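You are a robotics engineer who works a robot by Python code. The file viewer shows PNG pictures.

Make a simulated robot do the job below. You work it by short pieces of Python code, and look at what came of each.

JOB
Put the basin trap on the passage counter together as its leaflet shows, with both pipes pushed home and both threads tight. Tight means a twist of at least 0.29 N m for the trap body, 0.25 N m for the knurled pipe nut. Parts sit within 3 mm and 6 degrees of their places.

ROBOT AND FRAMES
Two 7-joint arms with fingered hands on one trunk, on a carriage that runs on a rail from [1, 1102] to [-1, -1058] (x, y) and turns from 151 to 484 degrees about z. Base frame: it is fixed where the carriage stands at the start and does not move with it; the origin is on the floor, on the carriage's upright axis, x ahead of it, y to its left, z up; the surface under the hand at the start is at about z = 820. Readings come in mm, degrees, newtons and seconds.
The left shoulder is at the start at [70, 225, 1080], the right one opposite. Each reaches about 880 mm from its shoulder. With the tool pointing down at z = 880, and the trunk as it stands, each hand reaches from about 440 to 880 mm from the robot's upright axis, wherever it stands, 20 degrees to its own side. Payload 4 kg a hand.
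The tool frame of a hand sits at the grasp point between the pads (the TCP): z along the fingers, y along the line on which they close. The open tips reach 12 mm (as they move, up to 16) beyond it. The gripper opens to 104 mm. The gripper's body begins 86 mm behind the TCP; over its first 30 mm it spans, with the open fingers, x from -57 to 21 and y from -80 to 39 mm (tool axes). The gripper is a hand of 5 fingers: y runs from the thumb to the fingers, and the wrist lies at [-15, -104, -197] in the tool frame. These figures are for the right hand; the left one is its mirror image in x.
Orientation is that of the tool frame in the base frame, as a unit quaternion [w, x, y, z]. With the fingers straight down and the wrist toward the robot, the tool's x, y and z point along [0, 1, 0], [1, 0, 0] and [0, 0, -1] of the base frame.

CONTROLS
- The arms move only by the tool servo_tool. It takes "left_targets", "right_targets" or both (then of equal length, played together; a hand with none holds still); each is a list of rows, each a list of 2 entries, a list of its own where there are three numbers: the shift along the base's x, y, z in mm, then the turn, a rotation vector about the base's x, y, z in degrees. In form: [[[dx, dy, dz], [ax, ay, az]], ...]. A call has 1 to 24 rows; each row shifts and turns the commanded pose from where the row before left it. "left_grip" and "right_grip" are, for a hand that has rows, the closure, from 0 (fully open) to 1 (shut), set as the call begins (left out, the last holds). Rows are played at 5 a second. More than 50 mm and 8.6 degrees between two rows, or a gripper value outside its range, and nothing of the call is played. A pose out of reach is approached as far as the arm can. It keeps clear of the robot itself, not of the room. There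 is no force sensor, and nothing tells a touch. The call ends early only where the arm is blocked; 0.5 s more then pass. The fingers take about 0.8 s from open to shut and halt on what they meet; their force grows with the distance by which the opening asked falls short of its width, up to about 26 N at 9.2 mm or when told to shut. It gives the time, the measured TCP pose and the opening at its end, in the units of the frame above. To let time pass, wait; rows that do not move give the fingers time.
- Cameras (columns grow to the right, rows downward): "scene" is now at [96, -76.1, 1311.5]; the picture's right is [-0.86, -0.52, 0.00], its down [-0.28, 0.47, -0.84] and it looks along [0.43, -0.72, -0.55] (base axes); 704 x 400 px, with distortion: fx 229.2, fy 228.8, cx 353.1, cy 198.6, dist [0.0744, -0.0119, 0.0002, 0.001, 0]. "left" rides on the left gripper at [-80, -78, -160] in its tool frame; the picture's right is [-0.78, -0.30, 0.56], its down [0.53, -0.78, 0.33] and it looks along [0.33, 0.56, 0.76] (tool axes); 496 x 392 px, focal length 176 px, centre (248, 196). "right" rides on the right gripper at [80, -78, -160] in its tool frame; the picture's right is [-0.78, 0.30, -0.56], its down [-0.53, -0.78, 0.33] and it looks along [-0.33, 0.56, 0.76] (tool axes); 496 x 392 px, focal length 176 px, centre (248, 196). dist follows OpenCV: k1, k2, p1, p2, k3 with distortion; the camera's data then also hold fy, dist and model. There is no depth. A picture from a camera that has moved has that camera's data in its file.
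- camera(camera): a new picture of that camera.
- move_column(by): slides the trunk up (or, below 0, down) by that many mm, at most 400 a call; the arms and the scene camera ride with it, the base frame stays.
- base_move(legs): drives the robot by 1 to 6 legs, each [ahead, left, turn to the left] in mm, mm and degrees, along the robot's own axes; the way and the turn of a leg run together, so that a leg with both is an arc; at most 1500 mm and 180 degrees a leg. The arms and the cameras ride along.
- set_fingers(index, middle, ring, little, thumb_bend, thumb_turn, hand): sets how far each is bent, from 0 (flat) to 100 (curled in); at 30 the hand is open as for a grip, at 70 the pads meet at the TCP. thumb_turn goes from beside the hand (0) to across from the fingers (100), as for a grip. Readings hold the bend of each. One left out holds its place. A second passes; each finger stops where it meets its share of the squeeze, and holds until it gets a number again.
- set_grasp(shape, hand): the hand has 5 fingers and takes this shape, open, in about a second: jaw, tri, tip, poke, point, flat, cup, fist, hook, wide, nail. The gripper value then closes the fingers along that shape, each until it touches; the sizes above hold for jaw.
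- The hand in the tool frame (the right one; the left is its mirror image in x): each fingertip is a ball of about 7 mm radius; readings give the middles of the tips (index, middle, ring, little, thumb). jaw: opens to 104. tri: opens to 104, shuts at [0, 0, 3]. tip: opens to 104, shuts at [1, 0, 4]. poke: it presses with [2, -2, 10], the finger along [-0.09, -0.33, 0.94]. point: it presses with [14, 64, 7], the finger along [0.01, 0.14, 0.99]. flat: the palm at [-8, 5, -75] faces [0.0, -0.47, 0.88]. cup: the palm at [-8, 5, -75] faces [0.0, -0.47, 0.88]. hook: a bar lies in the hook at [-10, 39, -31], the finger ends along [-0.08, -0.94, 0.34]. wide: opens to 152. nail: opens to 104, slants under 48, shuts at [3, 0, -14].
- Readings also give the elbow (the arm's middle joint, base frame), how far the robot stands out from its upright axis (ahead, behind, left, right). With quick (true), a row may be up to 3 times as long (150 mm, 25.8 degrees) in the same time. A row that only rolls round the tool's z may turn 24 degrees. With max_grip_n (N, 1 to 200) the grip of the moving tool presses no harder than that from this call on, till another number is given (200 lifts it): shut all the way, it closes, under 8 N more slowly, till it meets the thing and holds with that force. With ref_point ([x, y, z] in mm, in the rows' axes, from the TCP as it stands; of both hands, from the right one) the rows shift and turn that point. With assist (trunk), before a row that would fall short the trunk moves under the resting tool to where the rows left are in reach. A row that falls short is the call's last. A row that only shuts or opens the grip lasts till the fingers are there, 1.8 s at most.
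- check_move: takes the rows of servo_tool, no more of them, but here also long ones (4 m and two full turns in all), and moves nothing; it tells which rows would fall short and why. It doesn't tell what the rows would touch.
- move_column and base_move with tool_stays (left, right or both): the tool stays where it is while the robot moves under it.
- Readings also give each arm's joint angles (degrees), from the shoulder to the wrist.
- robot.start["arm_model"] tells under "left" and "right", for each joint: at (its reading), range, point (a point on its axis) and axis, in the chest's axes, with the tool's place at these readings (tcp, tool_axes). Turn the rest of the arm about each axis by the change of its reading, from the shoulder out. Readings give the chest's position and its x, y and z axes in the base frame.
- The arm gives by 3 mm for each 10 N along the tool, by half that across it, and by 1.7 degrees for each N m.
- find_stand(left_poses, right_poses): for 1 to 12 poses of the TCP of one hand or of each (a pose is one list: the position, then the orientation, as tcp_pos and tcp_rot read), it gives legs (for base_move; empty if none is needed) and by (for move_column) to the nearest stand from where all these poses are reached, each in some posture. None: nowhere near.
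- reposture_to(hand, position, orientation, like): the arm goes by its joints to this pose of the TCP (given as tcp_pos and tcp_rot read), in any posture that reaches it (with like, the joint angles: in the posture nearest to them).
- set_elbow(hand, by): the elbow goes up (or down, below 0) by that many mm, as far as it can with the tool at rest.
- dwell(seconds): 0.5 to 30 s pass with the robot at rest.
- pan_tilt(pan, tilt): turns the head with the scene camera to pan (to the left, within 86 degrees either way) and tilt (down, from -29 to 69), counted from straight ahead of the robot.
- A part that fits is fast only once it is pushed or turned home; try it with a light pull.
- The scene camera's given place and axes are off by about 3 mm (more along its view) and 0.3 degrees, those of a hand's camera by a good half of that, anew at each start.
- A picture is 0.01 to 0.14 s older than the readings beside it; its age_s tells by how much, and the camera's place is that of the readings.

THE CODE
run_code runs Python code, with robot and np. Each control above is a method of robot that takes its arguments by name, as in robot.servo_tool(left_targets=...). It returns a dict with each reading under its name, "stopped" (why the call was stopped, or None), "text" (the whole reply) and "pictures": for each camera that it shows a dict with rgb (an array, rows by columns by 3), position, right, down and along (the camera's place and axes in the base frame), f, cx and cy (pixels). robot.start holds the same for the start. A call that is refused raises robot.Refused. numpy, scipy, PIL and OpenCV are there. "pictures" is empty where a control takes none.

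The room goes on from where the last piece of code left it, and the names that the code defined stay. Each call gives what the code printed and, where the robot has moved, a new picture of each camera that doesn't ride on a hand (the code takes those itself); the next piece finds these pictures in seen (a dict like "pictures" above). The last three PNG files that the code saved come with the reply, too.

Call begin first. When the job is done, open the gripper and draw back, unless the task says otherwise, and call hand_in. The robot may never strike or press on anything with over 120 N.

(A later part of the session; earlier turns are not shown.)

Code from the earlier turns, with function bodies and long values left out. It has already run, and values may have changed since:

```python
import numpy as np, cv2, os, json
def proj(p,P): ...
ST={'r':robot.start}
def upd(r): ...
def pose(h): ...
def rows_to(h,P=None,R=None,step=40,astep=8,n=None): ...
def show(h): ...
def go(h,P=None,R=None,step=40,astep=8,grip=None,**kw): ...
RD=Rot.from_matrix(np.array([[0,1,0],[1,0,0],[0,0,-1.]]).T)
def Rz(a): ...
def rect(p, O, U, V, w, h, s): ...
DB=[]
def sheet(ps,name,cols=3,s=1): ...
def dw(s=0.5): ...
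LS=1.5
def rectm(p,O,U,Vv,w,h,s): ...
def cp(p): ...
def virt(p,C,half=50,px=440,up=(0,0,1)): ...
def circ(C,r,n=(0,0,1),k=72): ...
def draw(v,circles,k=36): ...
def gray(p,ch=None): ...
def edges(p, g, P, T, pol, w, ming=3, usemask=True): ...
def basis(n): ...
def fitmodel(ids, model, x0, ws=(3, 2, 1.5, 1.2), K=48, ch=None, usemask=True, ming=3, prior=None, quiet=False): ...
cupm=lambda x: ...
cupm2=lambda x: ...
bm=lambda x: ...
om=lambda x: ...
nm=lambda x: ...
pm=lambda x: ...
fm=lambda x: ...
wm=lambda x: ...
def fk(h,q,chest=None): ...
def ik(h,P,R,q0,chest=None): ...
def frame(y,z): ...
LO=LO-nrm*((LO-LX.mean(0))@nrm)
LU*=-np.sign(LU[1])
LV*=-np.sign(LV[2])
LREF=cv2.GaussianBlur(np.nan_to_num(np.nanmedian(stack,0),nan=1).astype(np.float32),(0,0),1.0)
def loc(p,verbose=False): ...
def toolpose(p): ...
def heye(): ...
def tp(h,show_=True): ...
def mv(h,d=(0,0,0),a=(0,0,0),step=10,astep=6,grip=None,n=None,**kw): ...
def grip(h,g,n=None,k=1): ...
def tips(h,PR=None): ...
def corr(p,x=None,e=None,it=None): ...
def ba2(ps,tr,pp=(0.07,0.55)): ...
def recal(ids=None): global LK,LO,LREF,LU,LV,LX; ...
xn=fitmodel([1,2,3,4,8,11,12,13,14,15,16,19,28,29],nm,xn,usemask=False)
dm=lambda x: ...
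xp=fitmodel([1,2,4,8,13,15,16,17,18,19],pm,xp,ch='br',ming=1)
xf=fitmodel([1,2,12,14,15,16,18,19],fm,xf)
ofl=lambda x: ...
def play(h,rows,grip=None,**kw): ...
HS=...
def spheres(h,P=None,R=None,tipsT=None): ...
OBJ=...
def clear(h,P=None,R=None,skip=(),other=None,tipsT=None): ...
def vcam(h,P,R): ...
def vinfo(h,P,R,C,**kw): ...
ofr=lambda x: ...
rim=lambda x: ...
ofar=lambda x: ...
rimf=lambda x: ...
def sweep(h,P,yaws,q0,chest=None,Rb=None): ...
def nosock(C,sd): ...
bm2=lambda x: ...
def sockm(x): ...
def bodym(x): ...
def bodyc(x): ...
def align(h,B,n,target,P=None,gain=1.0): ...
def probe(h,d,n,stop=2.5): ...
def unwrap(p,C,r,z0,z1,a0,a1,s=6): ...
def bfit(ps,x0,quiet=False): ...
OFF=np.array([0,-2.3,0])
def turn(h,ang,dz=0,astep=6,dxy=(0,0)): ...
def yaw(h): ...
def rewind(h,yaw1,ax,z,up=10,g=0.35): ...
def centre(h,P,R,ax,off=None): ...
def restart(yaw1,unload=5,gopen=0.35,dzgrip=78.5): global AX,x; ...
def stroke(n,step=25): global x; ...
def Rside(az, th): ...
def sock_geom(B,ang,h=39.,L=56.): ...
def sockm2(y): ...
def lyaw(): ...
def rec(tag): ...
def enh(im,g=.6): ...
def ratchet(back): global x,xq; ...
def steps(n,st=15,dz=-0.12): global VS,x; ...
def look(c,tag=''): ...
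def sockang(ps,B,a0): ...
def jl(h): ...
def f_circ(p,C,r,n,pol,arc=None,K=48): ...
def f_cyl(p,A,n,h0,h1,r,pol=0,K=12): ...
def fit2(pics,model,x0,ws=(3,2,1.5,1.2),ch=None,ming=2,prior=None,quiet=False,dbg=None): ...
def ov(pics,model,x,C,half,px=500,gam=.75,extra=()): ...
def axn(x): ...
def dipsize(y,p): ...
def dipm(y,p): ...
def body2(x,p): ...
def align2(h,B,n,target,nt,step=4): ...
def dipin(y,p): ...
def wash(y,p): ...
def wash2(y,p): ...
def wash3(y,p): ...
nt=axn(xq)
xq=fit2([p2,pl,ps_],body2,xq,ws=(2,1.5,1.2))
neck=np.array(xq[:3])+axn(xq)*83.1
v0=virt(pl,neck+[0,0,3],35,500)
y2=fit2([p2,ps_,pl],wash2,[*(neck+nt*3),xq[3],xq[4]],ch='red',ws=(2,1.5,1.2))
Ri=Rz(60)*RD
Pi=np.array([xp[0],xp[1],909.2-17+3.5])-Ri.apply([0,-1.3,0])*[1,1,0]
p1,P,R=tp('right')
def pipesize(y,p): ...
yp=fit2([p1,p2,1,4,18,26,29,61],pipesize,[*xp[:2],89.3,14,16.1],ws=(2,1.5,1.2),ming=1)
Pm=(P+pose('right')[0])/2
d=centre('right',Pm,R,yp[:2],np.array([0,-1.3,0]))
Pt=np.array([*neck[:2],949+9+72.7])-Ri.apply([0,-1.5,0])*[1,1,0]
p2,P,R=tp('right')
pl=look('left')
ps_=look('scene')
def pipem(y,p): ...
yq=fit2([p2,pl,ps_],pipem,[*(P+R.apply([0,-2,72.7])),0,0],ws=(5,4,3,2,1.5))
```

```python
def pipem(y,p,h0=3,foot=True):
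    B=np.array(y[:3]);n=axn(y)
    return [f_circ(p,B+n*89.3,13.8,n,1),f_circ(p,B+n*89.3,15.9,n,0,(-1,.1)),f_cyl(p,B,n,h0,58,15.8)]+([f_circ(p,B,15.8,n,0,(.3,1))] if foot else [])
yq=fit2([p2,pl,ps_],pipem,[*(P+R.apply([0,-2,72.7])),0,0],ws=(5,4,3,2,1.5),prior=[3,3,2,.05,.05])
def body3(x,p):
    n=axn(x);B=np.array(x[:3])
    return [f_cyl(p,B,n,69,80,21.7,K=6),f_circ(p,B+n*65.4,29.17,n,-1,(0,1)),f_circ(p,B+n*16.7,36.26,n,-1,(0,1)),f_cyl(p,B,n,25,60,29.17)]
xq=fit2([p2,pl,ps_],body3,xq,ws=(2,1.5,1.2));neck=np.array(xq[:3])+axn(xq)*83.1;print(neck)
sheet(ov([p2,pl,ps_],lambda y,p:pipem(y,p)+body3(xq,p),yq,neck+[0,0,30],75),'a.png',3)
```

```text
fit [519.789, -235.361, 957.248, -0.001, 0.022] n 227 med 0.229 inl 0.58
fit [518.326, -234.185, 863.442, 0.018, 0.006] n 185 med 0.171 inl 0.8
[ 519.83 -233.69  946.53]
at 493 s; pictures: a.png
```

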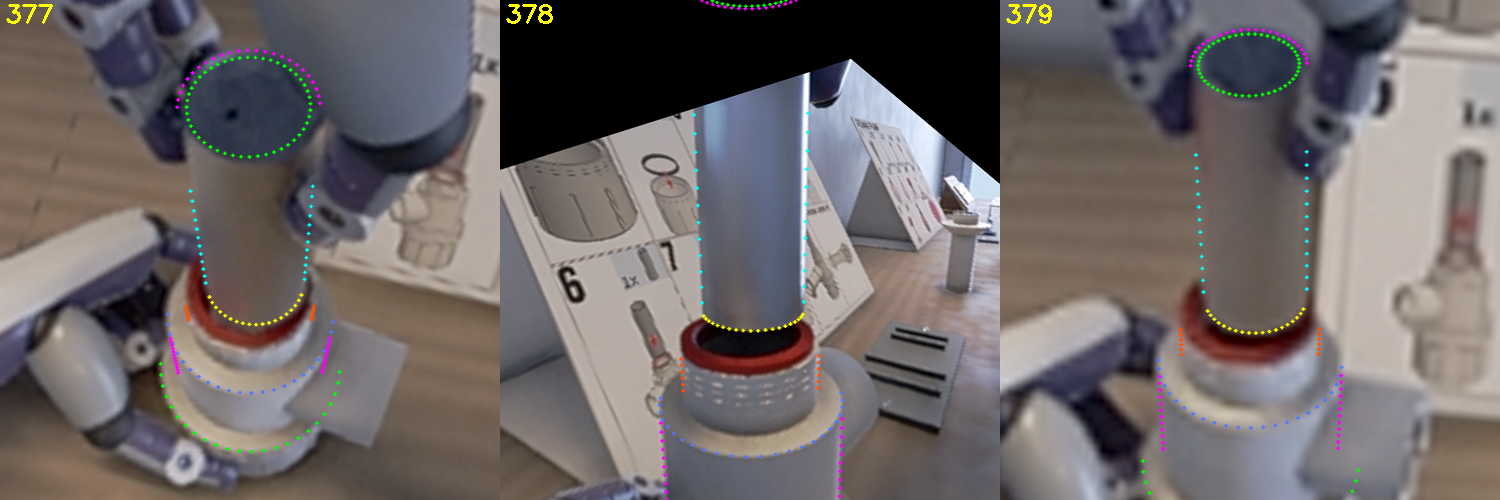

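```python
nt=axn(xq)
align2('right',yq[:3],axn(yq),neck+nt*5.5,nt,step=3)
p2,P,R=tp('right');pl=look('left');ps_=look('scene')
yq=fit2([p2,pl,ps_],lambda y,p:pipem(y,p,8),[*(neck+nt*5.5),xq[3],xq[4]],ws=(2,1.5,1.2),prior=[3,3,2,.05,.05])
xq=fit2([p2,pl,ps_],body3,xq,ws=(2,1.5,1.2));neck=np.array(xq[:3])+axn(xq)*83.1;print(neck)
wr=lambda y,p:[f_circ(p,np.array([y[0],y[1],neck[2]+2.2]),21.2,nt,-1,(-.4,.6))]
yr=fit2([p2,pl,ps_],wr,neck[:2],ch='red',ws=(2,1.5,1.2))
sheet(ov([p2,pl,ps_],lambda y,p:pipem(y,p)+body3(xq,p)+wr(yr,p),yq,neck+[0,0,10],40),'a.png',3)
```

```text
right t 493.6 pos [ 521.8 -234.8 1026.4] x [-0.864, 0.502, 0.026] y [0.502, 0.865, 0.005] z [-0.02, 0.018, -1.0] w 23.5 J [107.8, 24.5, -95.7, 98.2, 98.0, -53.0, 16.2]
 cam-tool [ 521.93 -232.56 1026.28] read [ 521.8 -234.8 1026.4] drot [-0.02 -0.01  0.01]
fit [520.468, -233.765, 952.501, 0.011, 0.009] n 233 med 0.198 inl 0.67
fit [518.417, -234.099, 862.852, 0.022, 0.005] n 198 med 0.165 inl 0.79
[ 520.22 -233.69  945.93]
fit [521.113, -232.753] n 40 med 0.16 inl 0.75
at 494 s; pictures: scene, a.png
```

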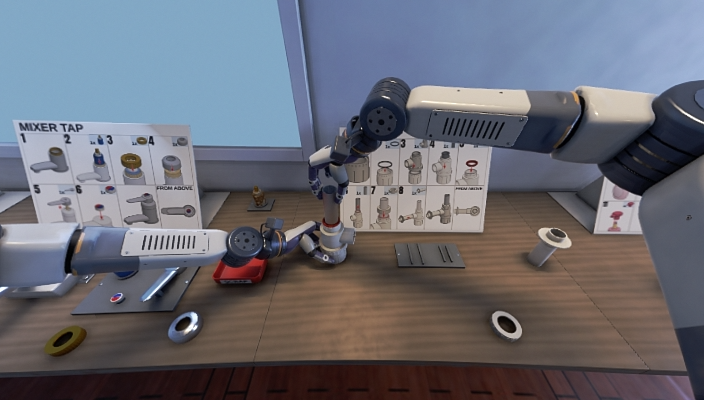

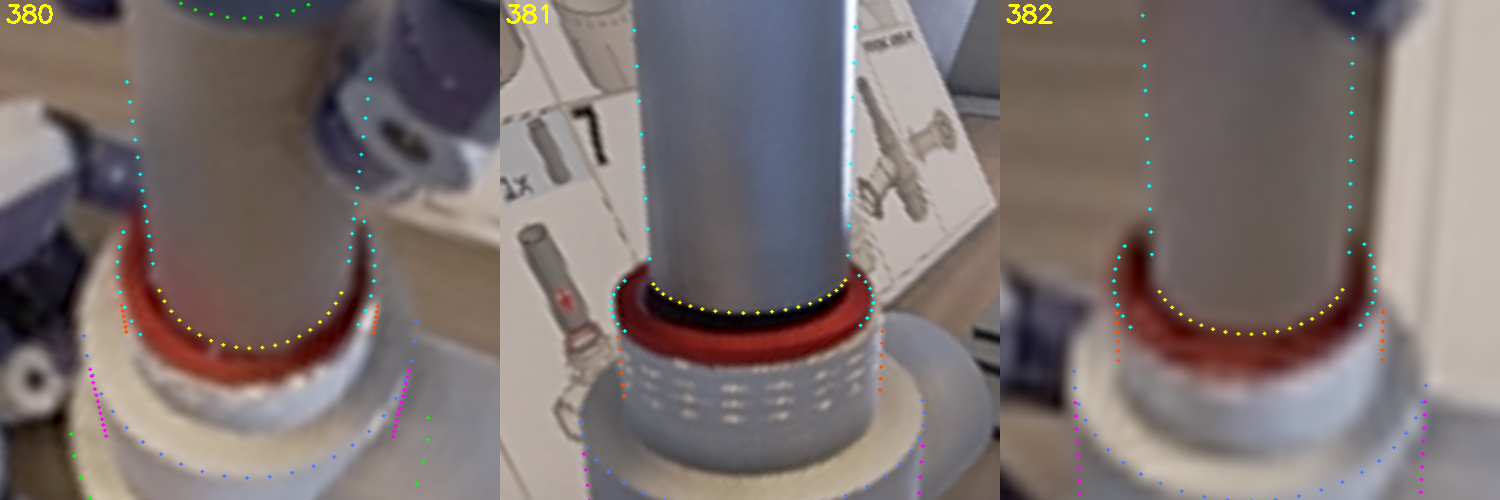

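```python
mv('right',[0.3,0.6,0])
nt=axn(xq)
lag=probe('right',-nt*2,11,3.0)
p2,P,R=tp('right');pl=look('left');ps_=look('scene')
yq=fit2([p2,pl,ps_],lambda y,p:pipem(y,p,24,False),[*(P+R.apply([0,-2,73.5])),xq[3],xq[4]],ws=(3,2,1.5,1.2),prior=[3,3,3,.05,.05])
sheet(ov([p2,pl,ps_],lambda y,p:pipem(y,p,24,False),yq,neck+[0,0,30],65),'a.png',3)
```

```text
right t 494.3 pos [ 521.1 -232.4 1027. ] x [-0.864, 0.502, 0.026] y [0.502, 0.865, 0.005] z [-0.02, 0.018, -1.0] w 23.5 J [107.8, 24.3, -95.7, 98.1, 97.9, -53.0, 16.3]
1 [ 521.1 -232.5 1022.9] lag -2.1 z [-0.02, 0.018, -1.0] w 23.5 [8.6, 18.5, 3.9] [-0.1, -21.6, 3.2]
2 [ 522.2 -232.6 1021.4] lag -1.6 z [-0.02, 0.018, -1.0] w 23.5 [8.6, 18.5, 3.9] [-0.1, -21.6, 3.2]
3 [ 521.4 -232.2 1018.5] lag -2.5 z [-0.02, 0.018, -1.0] w 23.5 [8.6, 18.5, 3.9] [-0.1, -21.6, 3.2]
4 [ 522.3 -232.4 1017. ] lag -2.0 z [-0.02, 0.018, -1.0] w 23.5 [8.6, 18.5, 3.9] [-0.1, -21.6, 3.2]
5 [ 522.  -233.3 1016.1] lag -0.9 z [-0.02, 0.018, -1.0] w 23.5 [8.6, 18.5, 3.9] [-0.1, -21.6, 3.2]
6 [ 521.7 -231.8 1013.2] lag -1.8 z [-0.02, 0.018, -1.0] w 23.5 [8.6, 18.5, 3.9] [-0.1, -21.6, 3.2]
7 [ 522.4 -232.6 1012. ] lag -1.0 z [-0.02, 0.018, -1.0] w 23.5 [8.6, 18.5, 3.9] [-0.1, -21.6, 3.2]
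8 [ 522.3 -231.9 1010.4] lag -0.6 z [-0.02, 0.018, -1.0] w 23.5 [8.6, 18.5, 3.9] [-0.1, -21.6, 3.2]
9 [ 522.5 -232.5 1006.9] lag -2.1 z [-0.02, 0.018, -1.0] w 23.5 [8.6, 18.5, 3.9] [-0.1, -21.6, 3.2]
10 [ 522.1 -232.6 1005.4] lag -1.6 z [-0.02, 0.018, -1.0] w 23.5 [8.6, 18.5, 3.9] [-0.1, -21.6, 3.2]
11 [ 523.2 -232.5 1004.2] lag -0.7 z [-0.02, 0.02, -1.0] w 23.5 [7.9, 16.5, 4.1] [-0.1, -21.6, 3.2]
 cam-tool [ 522.41 -231.18 1005.21] read [ 523.2 -232.5 1004.2] drot [-0.07  0.02 -0.01]
fit [521.214, -233.509, 931.802, 0.006, 0.03] n 173 med 0.281 inl 0.61
at 500 s; pictures: scene, a.png
```

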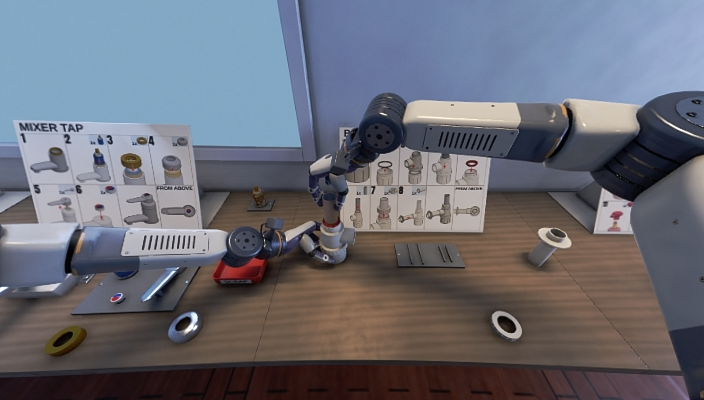

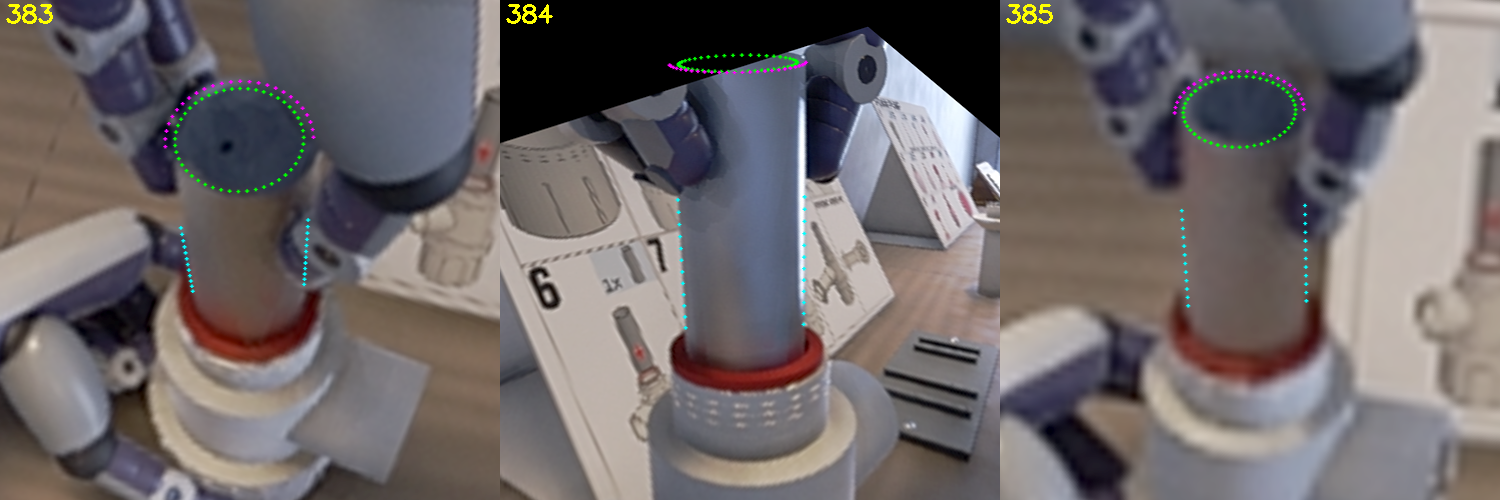

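```python
grip('right',1.0,24);dw(0.5);show('right')
lag=probe('right',-nt*1.5,5,7.0)
p2,P,R=tp('right');pl=look('left');ps_=look('scene')
yq=fit2([p2,pl,ps_],lambda y,p:pipem(y,p,24,False),yq,ws=(3,2,1.5,1.2),prior=[3,3,3,.05,.05])
xq=fit2([p2,pl,ps_],body3,xq,ws=(2,1.5,1.2));neck=np.array(xq[:3])+axn(xq)*83.1;print(neck)
sheet(ov([p2,pl,ps_],lambda y,p:pipem(y,p,24,False),yq,neck+[0,0,30],65),'a.png',3)
```

```text
right w 22.1 [63.0, 62.0, 100.0, 100.0, 59.0, 100.0] [[10.3, 17.6, 4.6], [-9.8, 17.5, 4.3], [-25.3, -5.6, -64.8], [-36.7, -5.8, -69.7], [1.0, -20.5, 1.9]]
right t 501.2 pos [ 523.1 -232.6 1003.9] x [-0.864, 0.502, 0.028] y [0.502, 0.865, 0.005] z [-0.022, 0.018, -1.0] w 20.8 J [105.9, 24.4, -96.8, 98.9, 95.3, -51.2, 17.3]
1 [ 522.9 -232.4 1003.7] lag 1.3 z [-0.02, 0.018, -1.0] w 19.9 [9.1, 16.7, 3.9] [0.3, -20.9, 3.0]
2 [ 521.6 -231.  1003.6] lag 2.7 z [-0.018, 0.019, -1.0] w 19.9 [9.1, 16.7, 3.9] [0.3, -20.9, 3.0]
3 [ 521.8 -230.8 1003.2] lag 3.8 z [-0.018, 0.019, -1.0] w 20.0 [9.1, 16.7, 3.9] [0.3, -20.9, 3.0]
4 [ 521.7 -232.2 1003.9] lag 6.0 z [-0.015, 0.021, -1.0] w 20.5 [9.2, 15.7, 4.4] [0.3, -20.9, 3.0]
5 [ 521.8 -232.  1003.7] lag 7.3 z [-0.015, 0.021, -1.0] w 20.6 [9.2, 15.7, 4.4] [0.3, -20.9, 3.0]
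 cam-tool [ 521.39 -231.26 1003.55] read [ 521.8 -232.  1003.7] drot [0.05 0.06 0.15]
fit [520.931, -233.592, 931.333, -0.003, 0.033] n 176 med 0.211 inl 0.65
fit [518.398, -234.227, 862.601, 0.017, -0.002] n 190 med 0.213 inl 0.72
[ 519.78 -234.43  945.69]
at 503 s; pictures: scene, a.png
```

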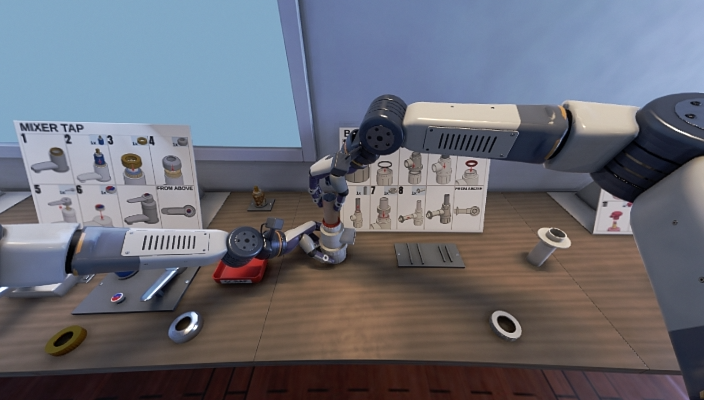

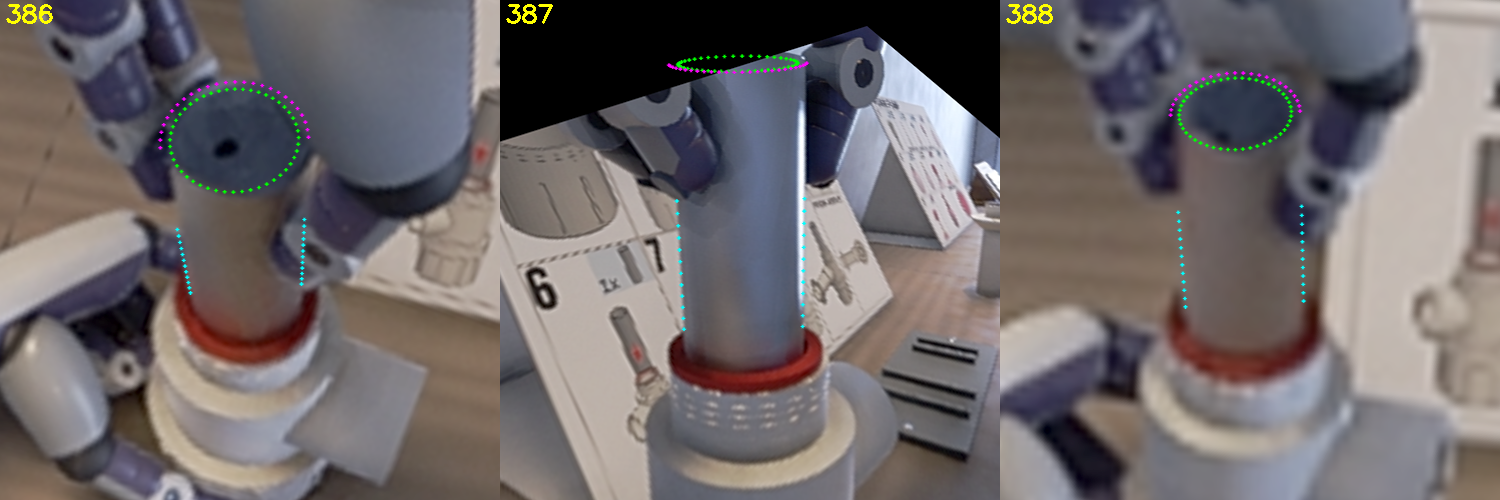

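```python
grip('right',1.0,12)
mv('right',nt*8,step=3)
IL=[];
def pl_rec():
    pl=look('left');pr=look('right');IL.append(np.vstack([virt(pl,neck+[0,0,25],55,360)['rgb'],cv2.resize(pr['rgb'][160:280,180:300],(360,360),interpolation=cv2.INTER_CUBIC)]));print(toolpose(pr)[0],pose('left')[0])
pl_rec()
for k in range(3):
    mv('right',nt*1.3);pl_rec()
sheet(IL,'a.png',4)
```

```text
right w 22.1 [64.0, 63.0, 100.0, 100.0, 59.0, 100.0] [[9.4, 15.7, 3.0], [-9.9, 15.4, 3.3], [-25.0, -3.9, -66.6], [-36.9, -6.3, -71.1], [0.6, -23.3, 3.2]]
right t 505.0 pos [ 523.  -232.6 1004.3] x [-0.863, 0.504, 0.027] y [0.504, 0.864, 0.007] z [-0.02, 0.02, -1.0] w 22.3 J [105.7, 24.5, -96.5, 98.8, 95.2, -51.5, 17.2]
[ 522.91 -231.44 1004.9 ] [ 517.7 -235.3  844.5]
right t 505.6 pos [ 522.7 -233.1 1005.8] x [-0.863, 0.504, 0.027] y [0.504, 0.864, 0.007] z [-0.02, 0.02, -1.0] w 22.9 J [105.7, 24.5, -96.4, 98.8, 95.3, -51.6, 17.1]
[ 522.77 -231.85 1006.12] [ 517.9 -235.2  844.7]
right t 506.1 pos [ 523.4 -231.6 1006.8] x [-0.863, 0.504, 0.027] y [0.504, 0.864, 0.007] z [-0.02, 0.02, -1.0] w 22.9 J [105.8, 24.5, -96.3, 98.7, 95.4, -51.7, 17.0]
[ 523.25 -231.95 1006.97] [ 518.  -235.1  844.7]
right t 506.6 pos [ 522.4 -232.  1007.8] x [-0.863, 0.504, 0.027] y [0.504, 0.864, 0.007] z [-0.02, 0.02, -1.0] w 22.9 J [105.8, 24.5, -96.2, 98.7, 95.5, -51.9, 17.0]
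[ 522.95 -231.86 1008.33] [ 518.  -235.1  844.6]
at 507 s; pictures: scene, a.png
```

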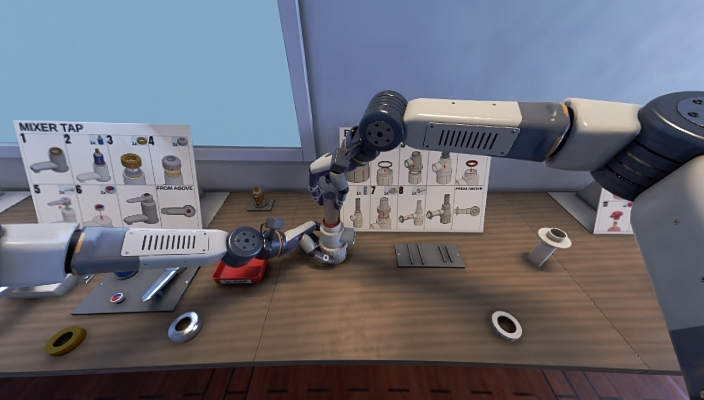

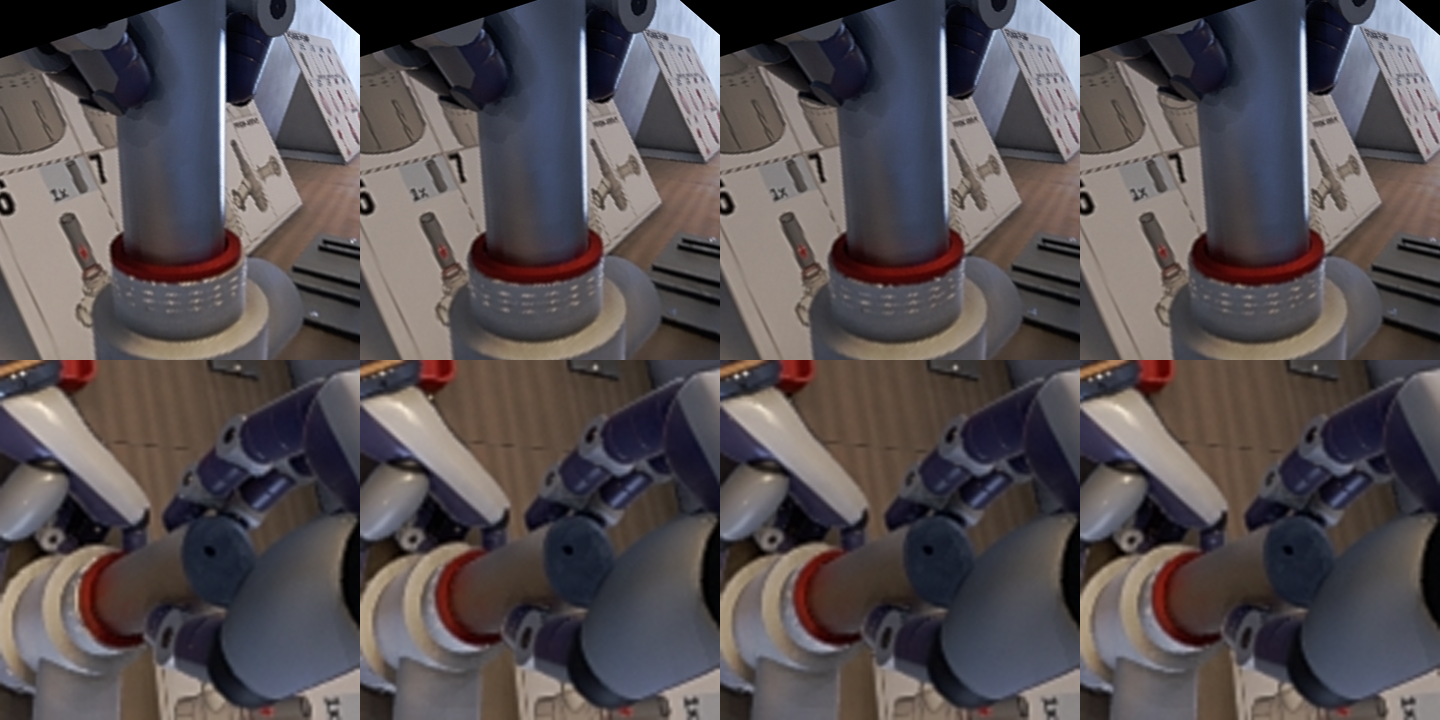

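```python
def pipefit(y0,h0=24):
    pr=look('right');pl=look('left');ps_=look('scene')
    y=fit2([pr,pl,ps_],lambda y,p:pipem(y,p,h0,False),y0,ws=(3,2,1.5,1.2),prior=[3,3,3,.05,.05]);return y,[pr,pl,ps_]
ya,pa=pipefit(yq+[0,0,4,0,0])
grip('right',0.5,k=4);dw(1)
yb,pb=pipefit(ya-[0,0,2,0,0])
sheet(ov(pa,lambda y,p:pipem(y,p,24,False),ya,neck+[0,0,40],60)+ov(pb,lambda y,p:pipem(y,p,24,False),yb,neck+[0,0,40],60),'a.png',3)
```

```text
fit [519.262, -233.807, 934.614, 0.039, 0.015] n 175 med 0.247 inl 0.59
right w 52.0 [50.0, 50.0, 95.0, 96.0, 50.0, 100.0] [[9.0, 33.5, 5.1], [-8.2, 32.5, 3.8], [-24.8, -6.5, -55.7], [-37.0, -8.9, -61.6], [-0.9, -33.9, 2.5]]
fit [520.295, -233.075, 930.446, 0.005, 0.007] n 161 med 0.259 inl 0.7
at 509 s; pictures: scene, a.png
```

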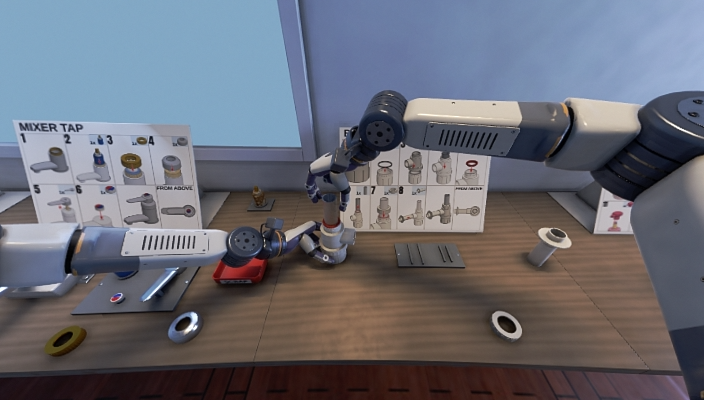

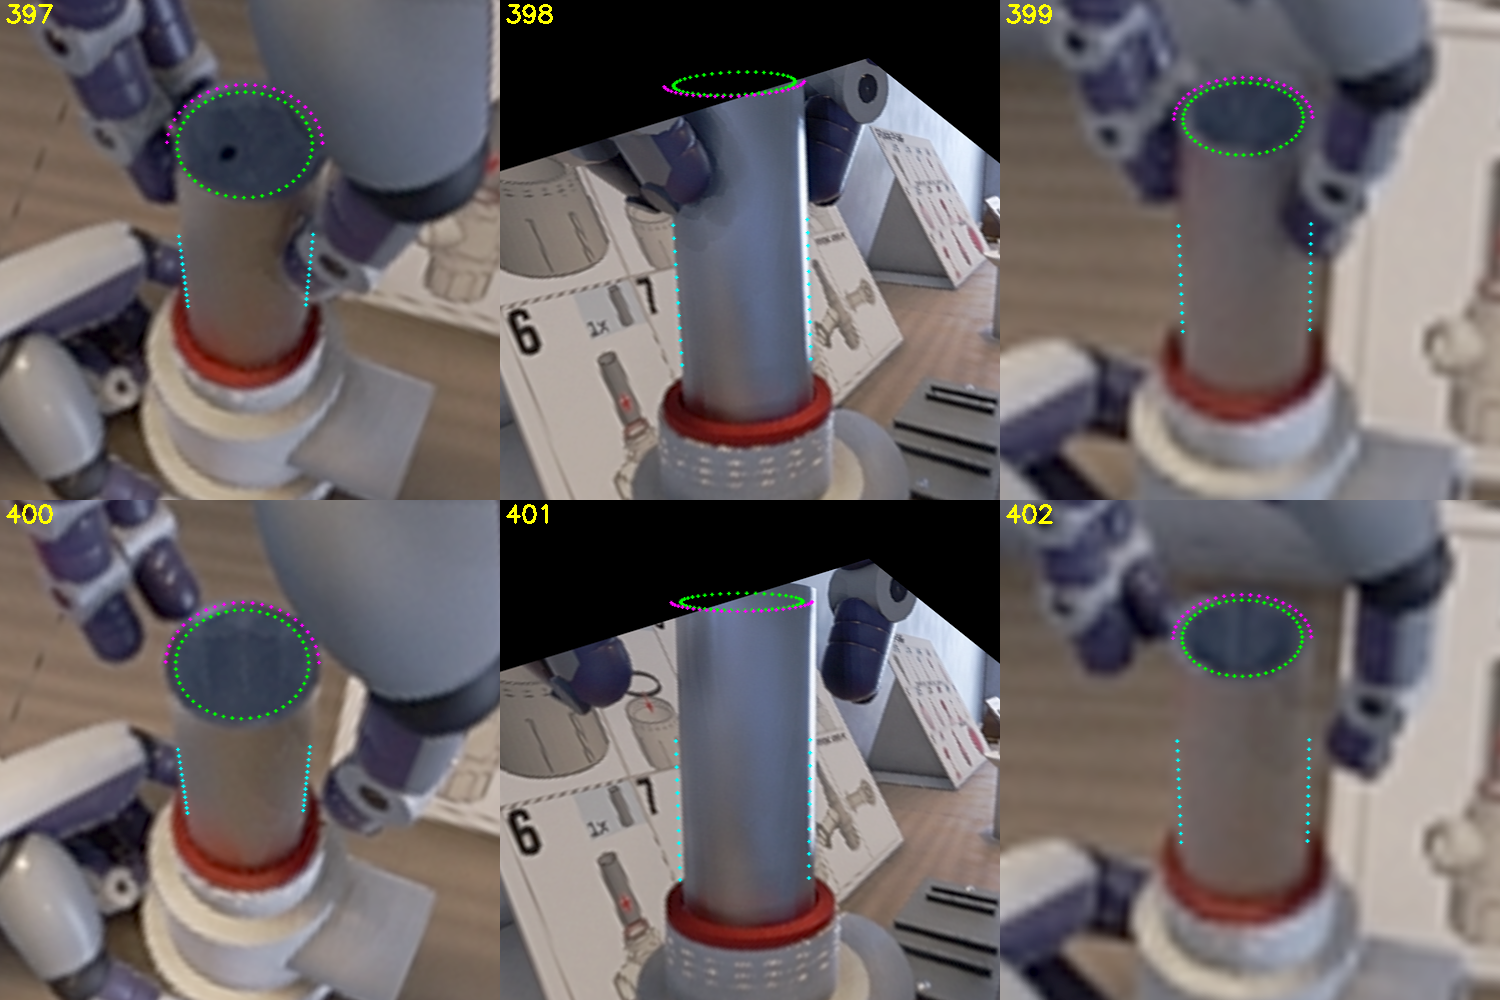

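```python
top=neck+axn(xq)*76
sheet([virt(k,top+[-8,-6,0],22,400)['rgb'] for k in(384,387,398,401)],'a.png',4)
def mosaic(O,w,h,s,ids):
    acc=0;ws=0
    for i in ids:
        p=cp(i);C=O+LU*w/2+LV*h/2;uv=proj(p,[C,C+LU,C+LV]);res=np.linalg.svd(uv[1:]-uv[0])[1][1]
        _,m=rectm(p,O,LU,LV,w,h,s)
        if m.mean()<.95 or res<0.62: continue
        im=rect(p,O,LU,LV,w,h,s).astype(np.float32);im*=200/np.percentile(im,70,axis=(0,1))
        g=cv2.resize(LREF[int(((O-LO)@LV)*LS):int(((O-LO)@LV+h)*LS),int(((O-LO)@LU)*LS):int(((O-LO)@LU+w)*LS)],im.shape[1::-1])
        if np.corrcoef(g.ravel(),cv2.GaussianBlur(im.mean(2),(0,0),4).ravel())[0,1]<.9: continue
        acc=acc+im*res**4;ws+=res**4
    return np.clip(acc/ws,0,255).astype(np.uint8)
ids=[p['id'] for p in DB if p['cam']!='scene' and 'e' in p and p.get('nloc',99)>40]
t=[mosaic(LO+LU*u+LV*160,84,135,6,ids) for u in(98,176,254)]
sheet(t,'b.png',3)
```

```text
at 509 s; pictures: a.png, b.png
```

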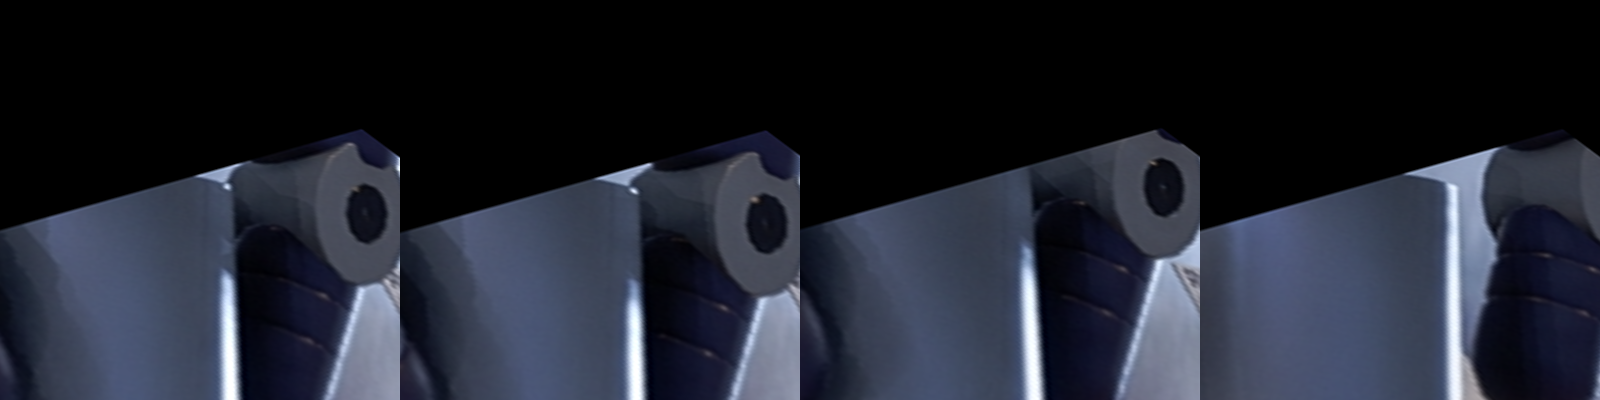

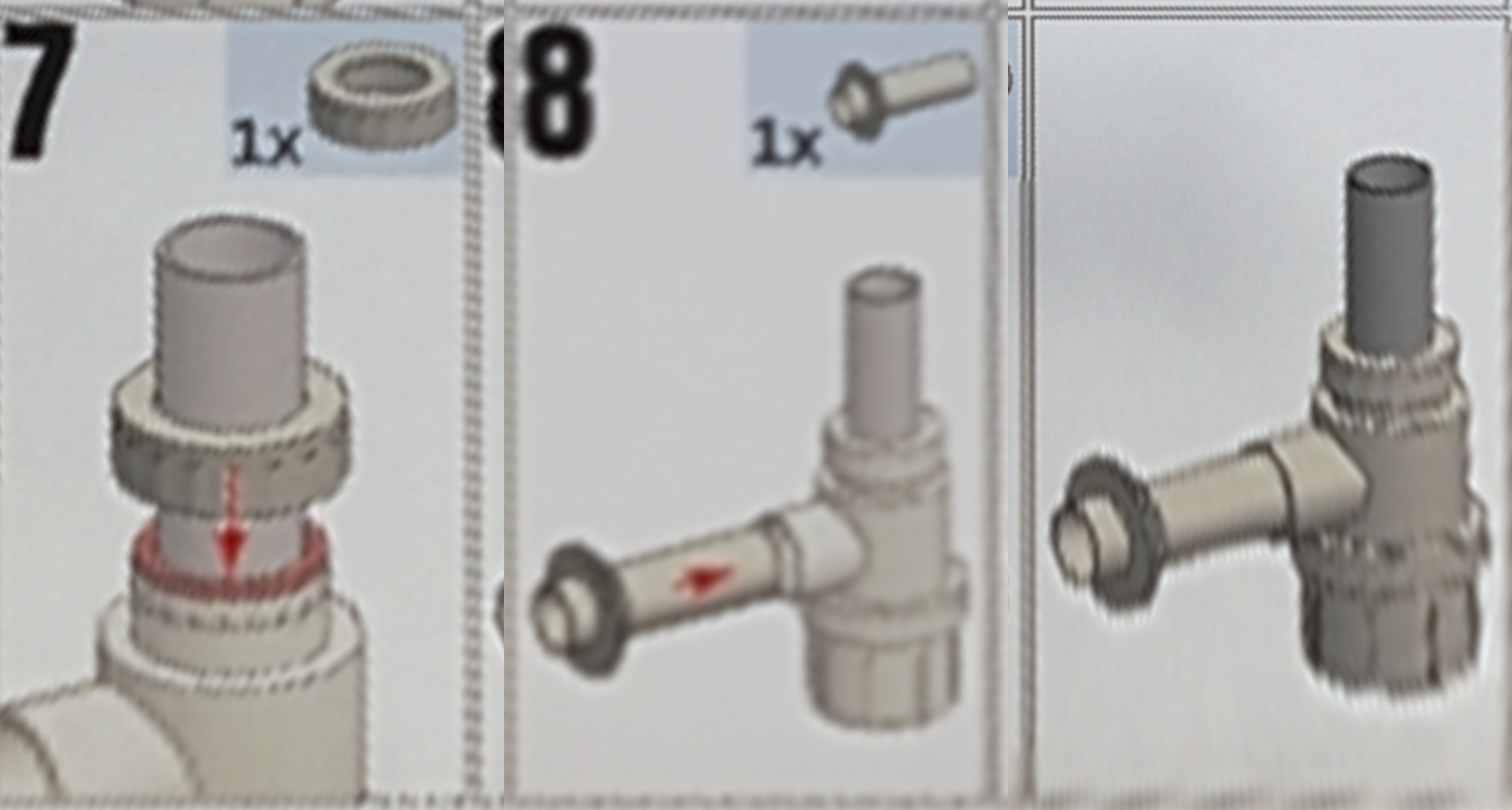

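```python
def mosaic2(O,w,h,s,ids,top=8):
    L=[]
    for i in ids:
        p=cp(i);C=O+LU*w/2+LV*h/2
        if (C-p['position'])@p['along']<50: continue
        uv=proj(p,[C,C+LU,C+LV]);res=np.linalg.svd(uv[1:]-uv[0])[1][1]
        if res<0.55: continue
        g0,m=rectm(p,O,LU,LV,w,h,LS)
        if m.mean()<.99: continue
        v0=int(round(((O-LO)@LV)*LS));u0=int(round(((O-LO)@LU)*LS));g=LREF[v0:v0+g0.shape[0],u0:u0+g0.shape[1]]
        c=np.corrcoef(g.ravel(),cv2.GaussianBlur(g0,(0,0),1).ravel())[0,1]
        if c>.93: L.append((res,i,c))
    L=sorted(L)[::-1][:top];print([(round(a,2),b) for a,b,c in L])
    acc=0
    for res,i,c in L:
        im=rect(cp(i),O,LU,LV,w,h,s).astype(np.float32);acc=acc+im*200/np.percentile(im,70,axis=(0,1))
    return np.clip(acc/len(L),0,255).astype(np.uint8)
ids=[p['id'] for p in DB if p['cam']!='scene' and 'e' in p]
T7=mosaic2(LO+LU*102+LV*186,78,106,9,ids);T9=mosaic2(LO+LU*260+LV*176,78,106,9,ids);T5=mosaic2(LO+LU*340+LV*80,78,80,9,ids)
sheet([T7,T9],'a.png',2);sheet([T5],'b.png',1)
```

```text
[(np.float64(0.69), 344), (np.float64(0.66), 234), (np.float64(0.66), 276), (np.float64(0.65), 179), (np.float64(0.59), 18), (np.float64(0.59), 41), (np.float64(0.59), 37), (np.float64(0.58), 28)]
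[(np.float64(0.94), 359), (np.float64(0.94), 361), (np.float64(0.94), 357), (np.float64(0.93), 354), (np.float64(0.81), 347), (np.float64(0.62), 346), (np.float64(0.61), 7), (np.float64(0.59), 33)]
[(np.float64(0.67), 7), (np.float64(0.64), 17)]
at 509 s; pictures: a.png, b.png
```

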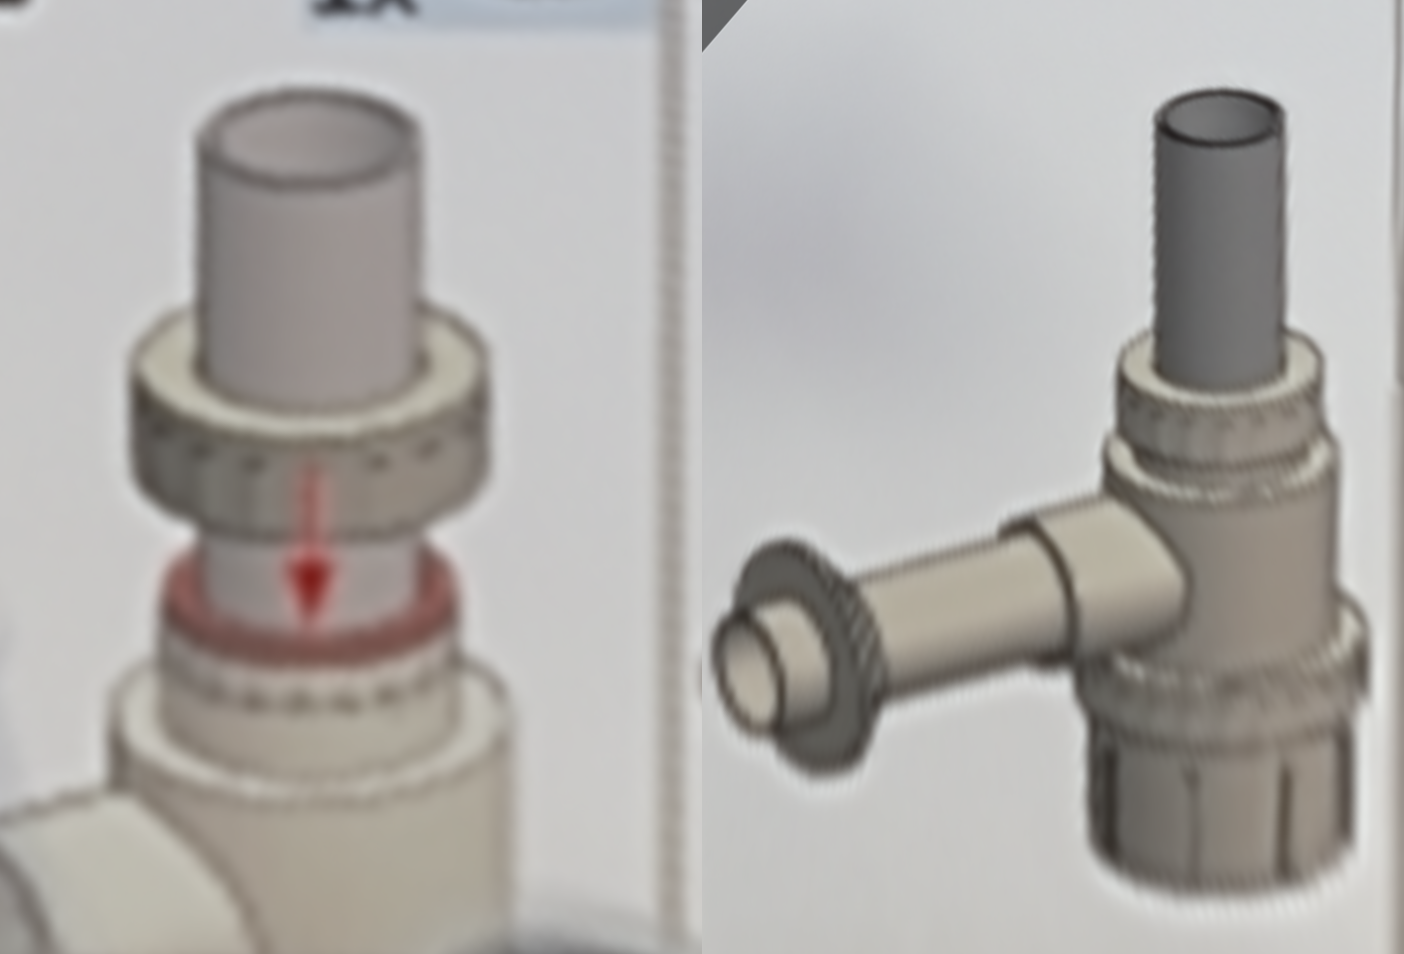

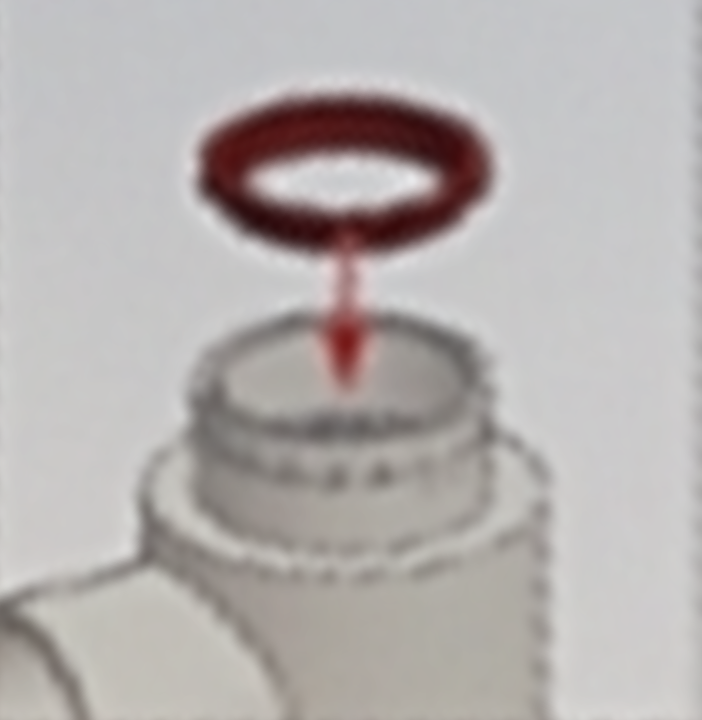

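```python
print(OBJ)
print(xn, xf, xq, neck, nt, OFF)
print(pose('left'),pose('right'))
```

```text
{'outlet': (np.float64(503.14773847832646), np.float64(-755.386889765425), 31, 930), 'nut': (np.float64(342.16145430295796), np.float64(-596.5781562636639), 27, 836), 'valve': (700, -50, 30, 890), 'bottle': (450, -1010, 50, 950), 'tray0': (460, -35, 32, 843), 'tray1': (500, -35, 32, 843), 'tray2': (545, -35, 32, 843), 'tray3': (460, 20, 32, 843), 'tray4': (545, 20, 32, 843), 'tray5': (500, 20, 32, 843), 'trap': (np.float64(518.5466844607402), np.float64(-234.9368854876017), 37, 946)}
[ 342.16 -596.58  835.76   25.82   16.02] [ 503.15 -755.39  914.19   30.35] [ 518.4  -234.23  862.6     0.02   -0.  ] [ 519.78 -234.43  945.69] [0.02 0.   1.  ] [ 0.  -2.3  0. ]
(array([ 518. , -235.1,  844.5]), Rotation.from_matrix(array([[ 0.1 ,  0.98, -0.15],
                            [ 0.57, -0.18, -0.8 ],
                            [-0.82, -0.  , -0.57]]))) (array([ 522.5, -232.1, 1008. ]), Rotation.from_matrix(array([[-0.86,  0.5 , -0.02],
                            [ 0.5 ,  0.86,  0.02],
                            [ 0.03,  0.01, -1.  ]])))
at 509 s; pictures: none, as the robot has not moved
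```

```python
mv('right',[0,0,60],step=10,grip=0.35)
print(ST['r']['text'])
ps=look('scene');pr=look('right');pl=look('left')
sheet([ps,pr,pl],'a.png',cols=2,s=1.5)
```

```text
right t 511.1 pos [ 523.2 -232.  1068.4] x [-0.863, 0.504, 0.027] y [0.504, 0.864, 0.007] z [-0.02, 0.02, -1.0] w 67.2 J [110.3, 23.7, -92.2, 95.2, 101.8, -57.5, 14.3]
t: 511.1
left_tcp_pos: [518.0, -235.1, 844.4]
left_tcp_rot: [0.294, 0.681, 0.569, -0.356]
left_grip_width: 53.0
left_shape: tri
left_bend: [47.0, 49.0, 100.0, 100.0, 55.0, 100.0]
left_fingertips: [[-8.4, 37.6, 3.7], [8.5, 36.0, 3.4], [24.7, -4.1, -64.3], [36.9, -6.1, -70.9], [0.2, -36.0, 3.3]]
left_joint angles: [88.4, 49.8, -120.7, 108.8, 142.5, 4.7, 4.7]
left_elbow: [303.3, 187.3, 1106.4]
right_tcp_pos: [523.2, -232.0, 1068.4]
right_tcp_rot: [-0.012, 0.261, 0.965, 0.007]
right_grip_width: 67.2
right_shape: tri
right_bend: [44.0, 44.0, 95.0, 96.0, 44.0, 99.0]
right_fingertips: [[8.5, 41.1, 4.8], [-7.5, 41.1, 4.7], [-24.8, -6.5, -55.7], [-37.0, -8.9, -61.6], [-0.6, -40.9, 3.7]]
right_joint angles: [110.3, 23.7, -92.2, 95.2, 101.8, -57.5, 14.3]
right_elbow: [367.4, -628.4, 1236.1]
right joints allow a turn about the tool's z of: [150.0, -100.0]
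trunk travel left (down, up): [-620.0, 320.0]
robot x, y, heading: [-0.5, -290.3, -0.0]
stands out: [592.0, 228.0, 1609.0, 991.0]
chest position: [-0.3, -285.4, 1125.3]
chest axes: [[1.0, -0.0014, -0.0001], [0.0014, 1.0, -0.0001], [0.0001, 0.0001, 1.0]]
head pan, tilt: [-0.1, 39.9]
at 511 s; pictures: scene
```

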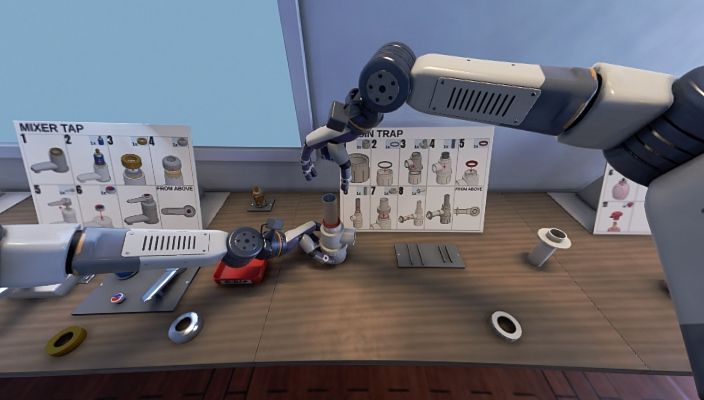

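```python
import os
print(os.getcwd(), os.listdir('.')[:40])
sheet([pr,pl],'b1.png',cols=2,s=1.5)
print(HS)
```

```text
/workdir/runs/start0 ['db.pkl', 'now.json', '.link', 'r.png', '.new', 'a.png', '.mark', 'c.png', 's.png', '.shown', 'l.png', 'printed.txt', 'pics', 'b.png']
[[   8.   33.  -85.   15.]
 [ -20.   33.  -88.   15.]
 [ -46.   30.  -92.   14.]
 [   8.   58.  -45.   12.]
 [ -15.   58.  -45.   12.]
 [ -46.   56.  -55.   11.]
 [   6.   60.  -20.   10.]
 [ -28.   60.  -20.   10.]
 [  -3.    2. -108.   20.]
 [ -37.    2. -108.   20.]
 [ -15.  -40. -135.   34.]
 [ -15.  -70. -165.   40.]
 [ -15. -104. -197.   55.]
 [   0.  -45.  -75.   20.]
 [   0.  -60.  -35.   12.]
 [  84.  -85. -170.   32.]
 [  45.  -95. -185.   16.]
 [ -25.   10.  -55.   16.]
 [ -42.   10.  -60.   14.]]
at 511 s; pictures: b1.png
```

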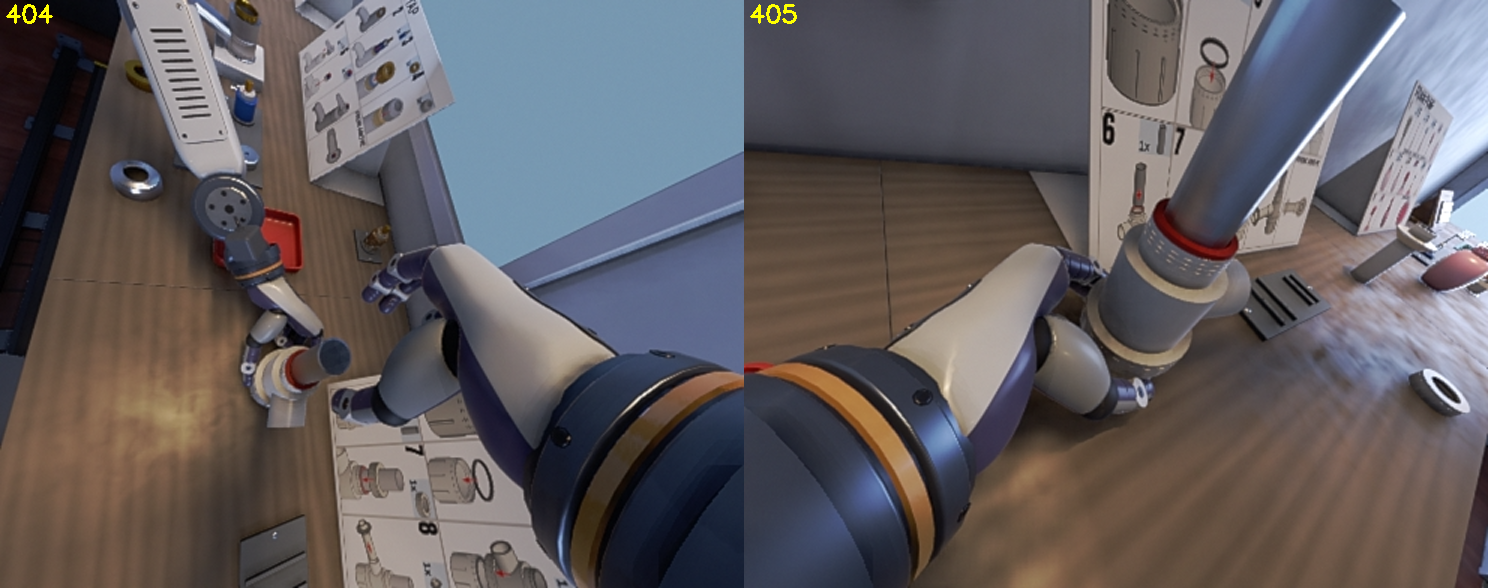

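```python
y0=np.r_[neck-nt*13.2,nt[0],nt[1]]
y,pp=pipefit(y0)
ptop=y[:3]+axn(y)*89.3;print('pipe top',ptop)
p,P,R=tp('right')
print(P+R.apply(OFF))
sheet(ov(pp,lambda y,p:pipem(y,p,24,False),y,ptop-[0,0,40],70),'b2.png')
```

```text
fit [519.837, -233.267, 933.153, -0.005, 0.008] n 187 med 0.229 inl 0.63
pipe top [ 519.38 -232.58 1022.45]
 cam-tool [ 523.1  -231.23 1069.39] read [ 523.2 -232.  1068.4] drot [-0.09  0.01  0.11]
[ 521.95 -233.22 1069.38]
at 511 s; pictures: b2.png
```

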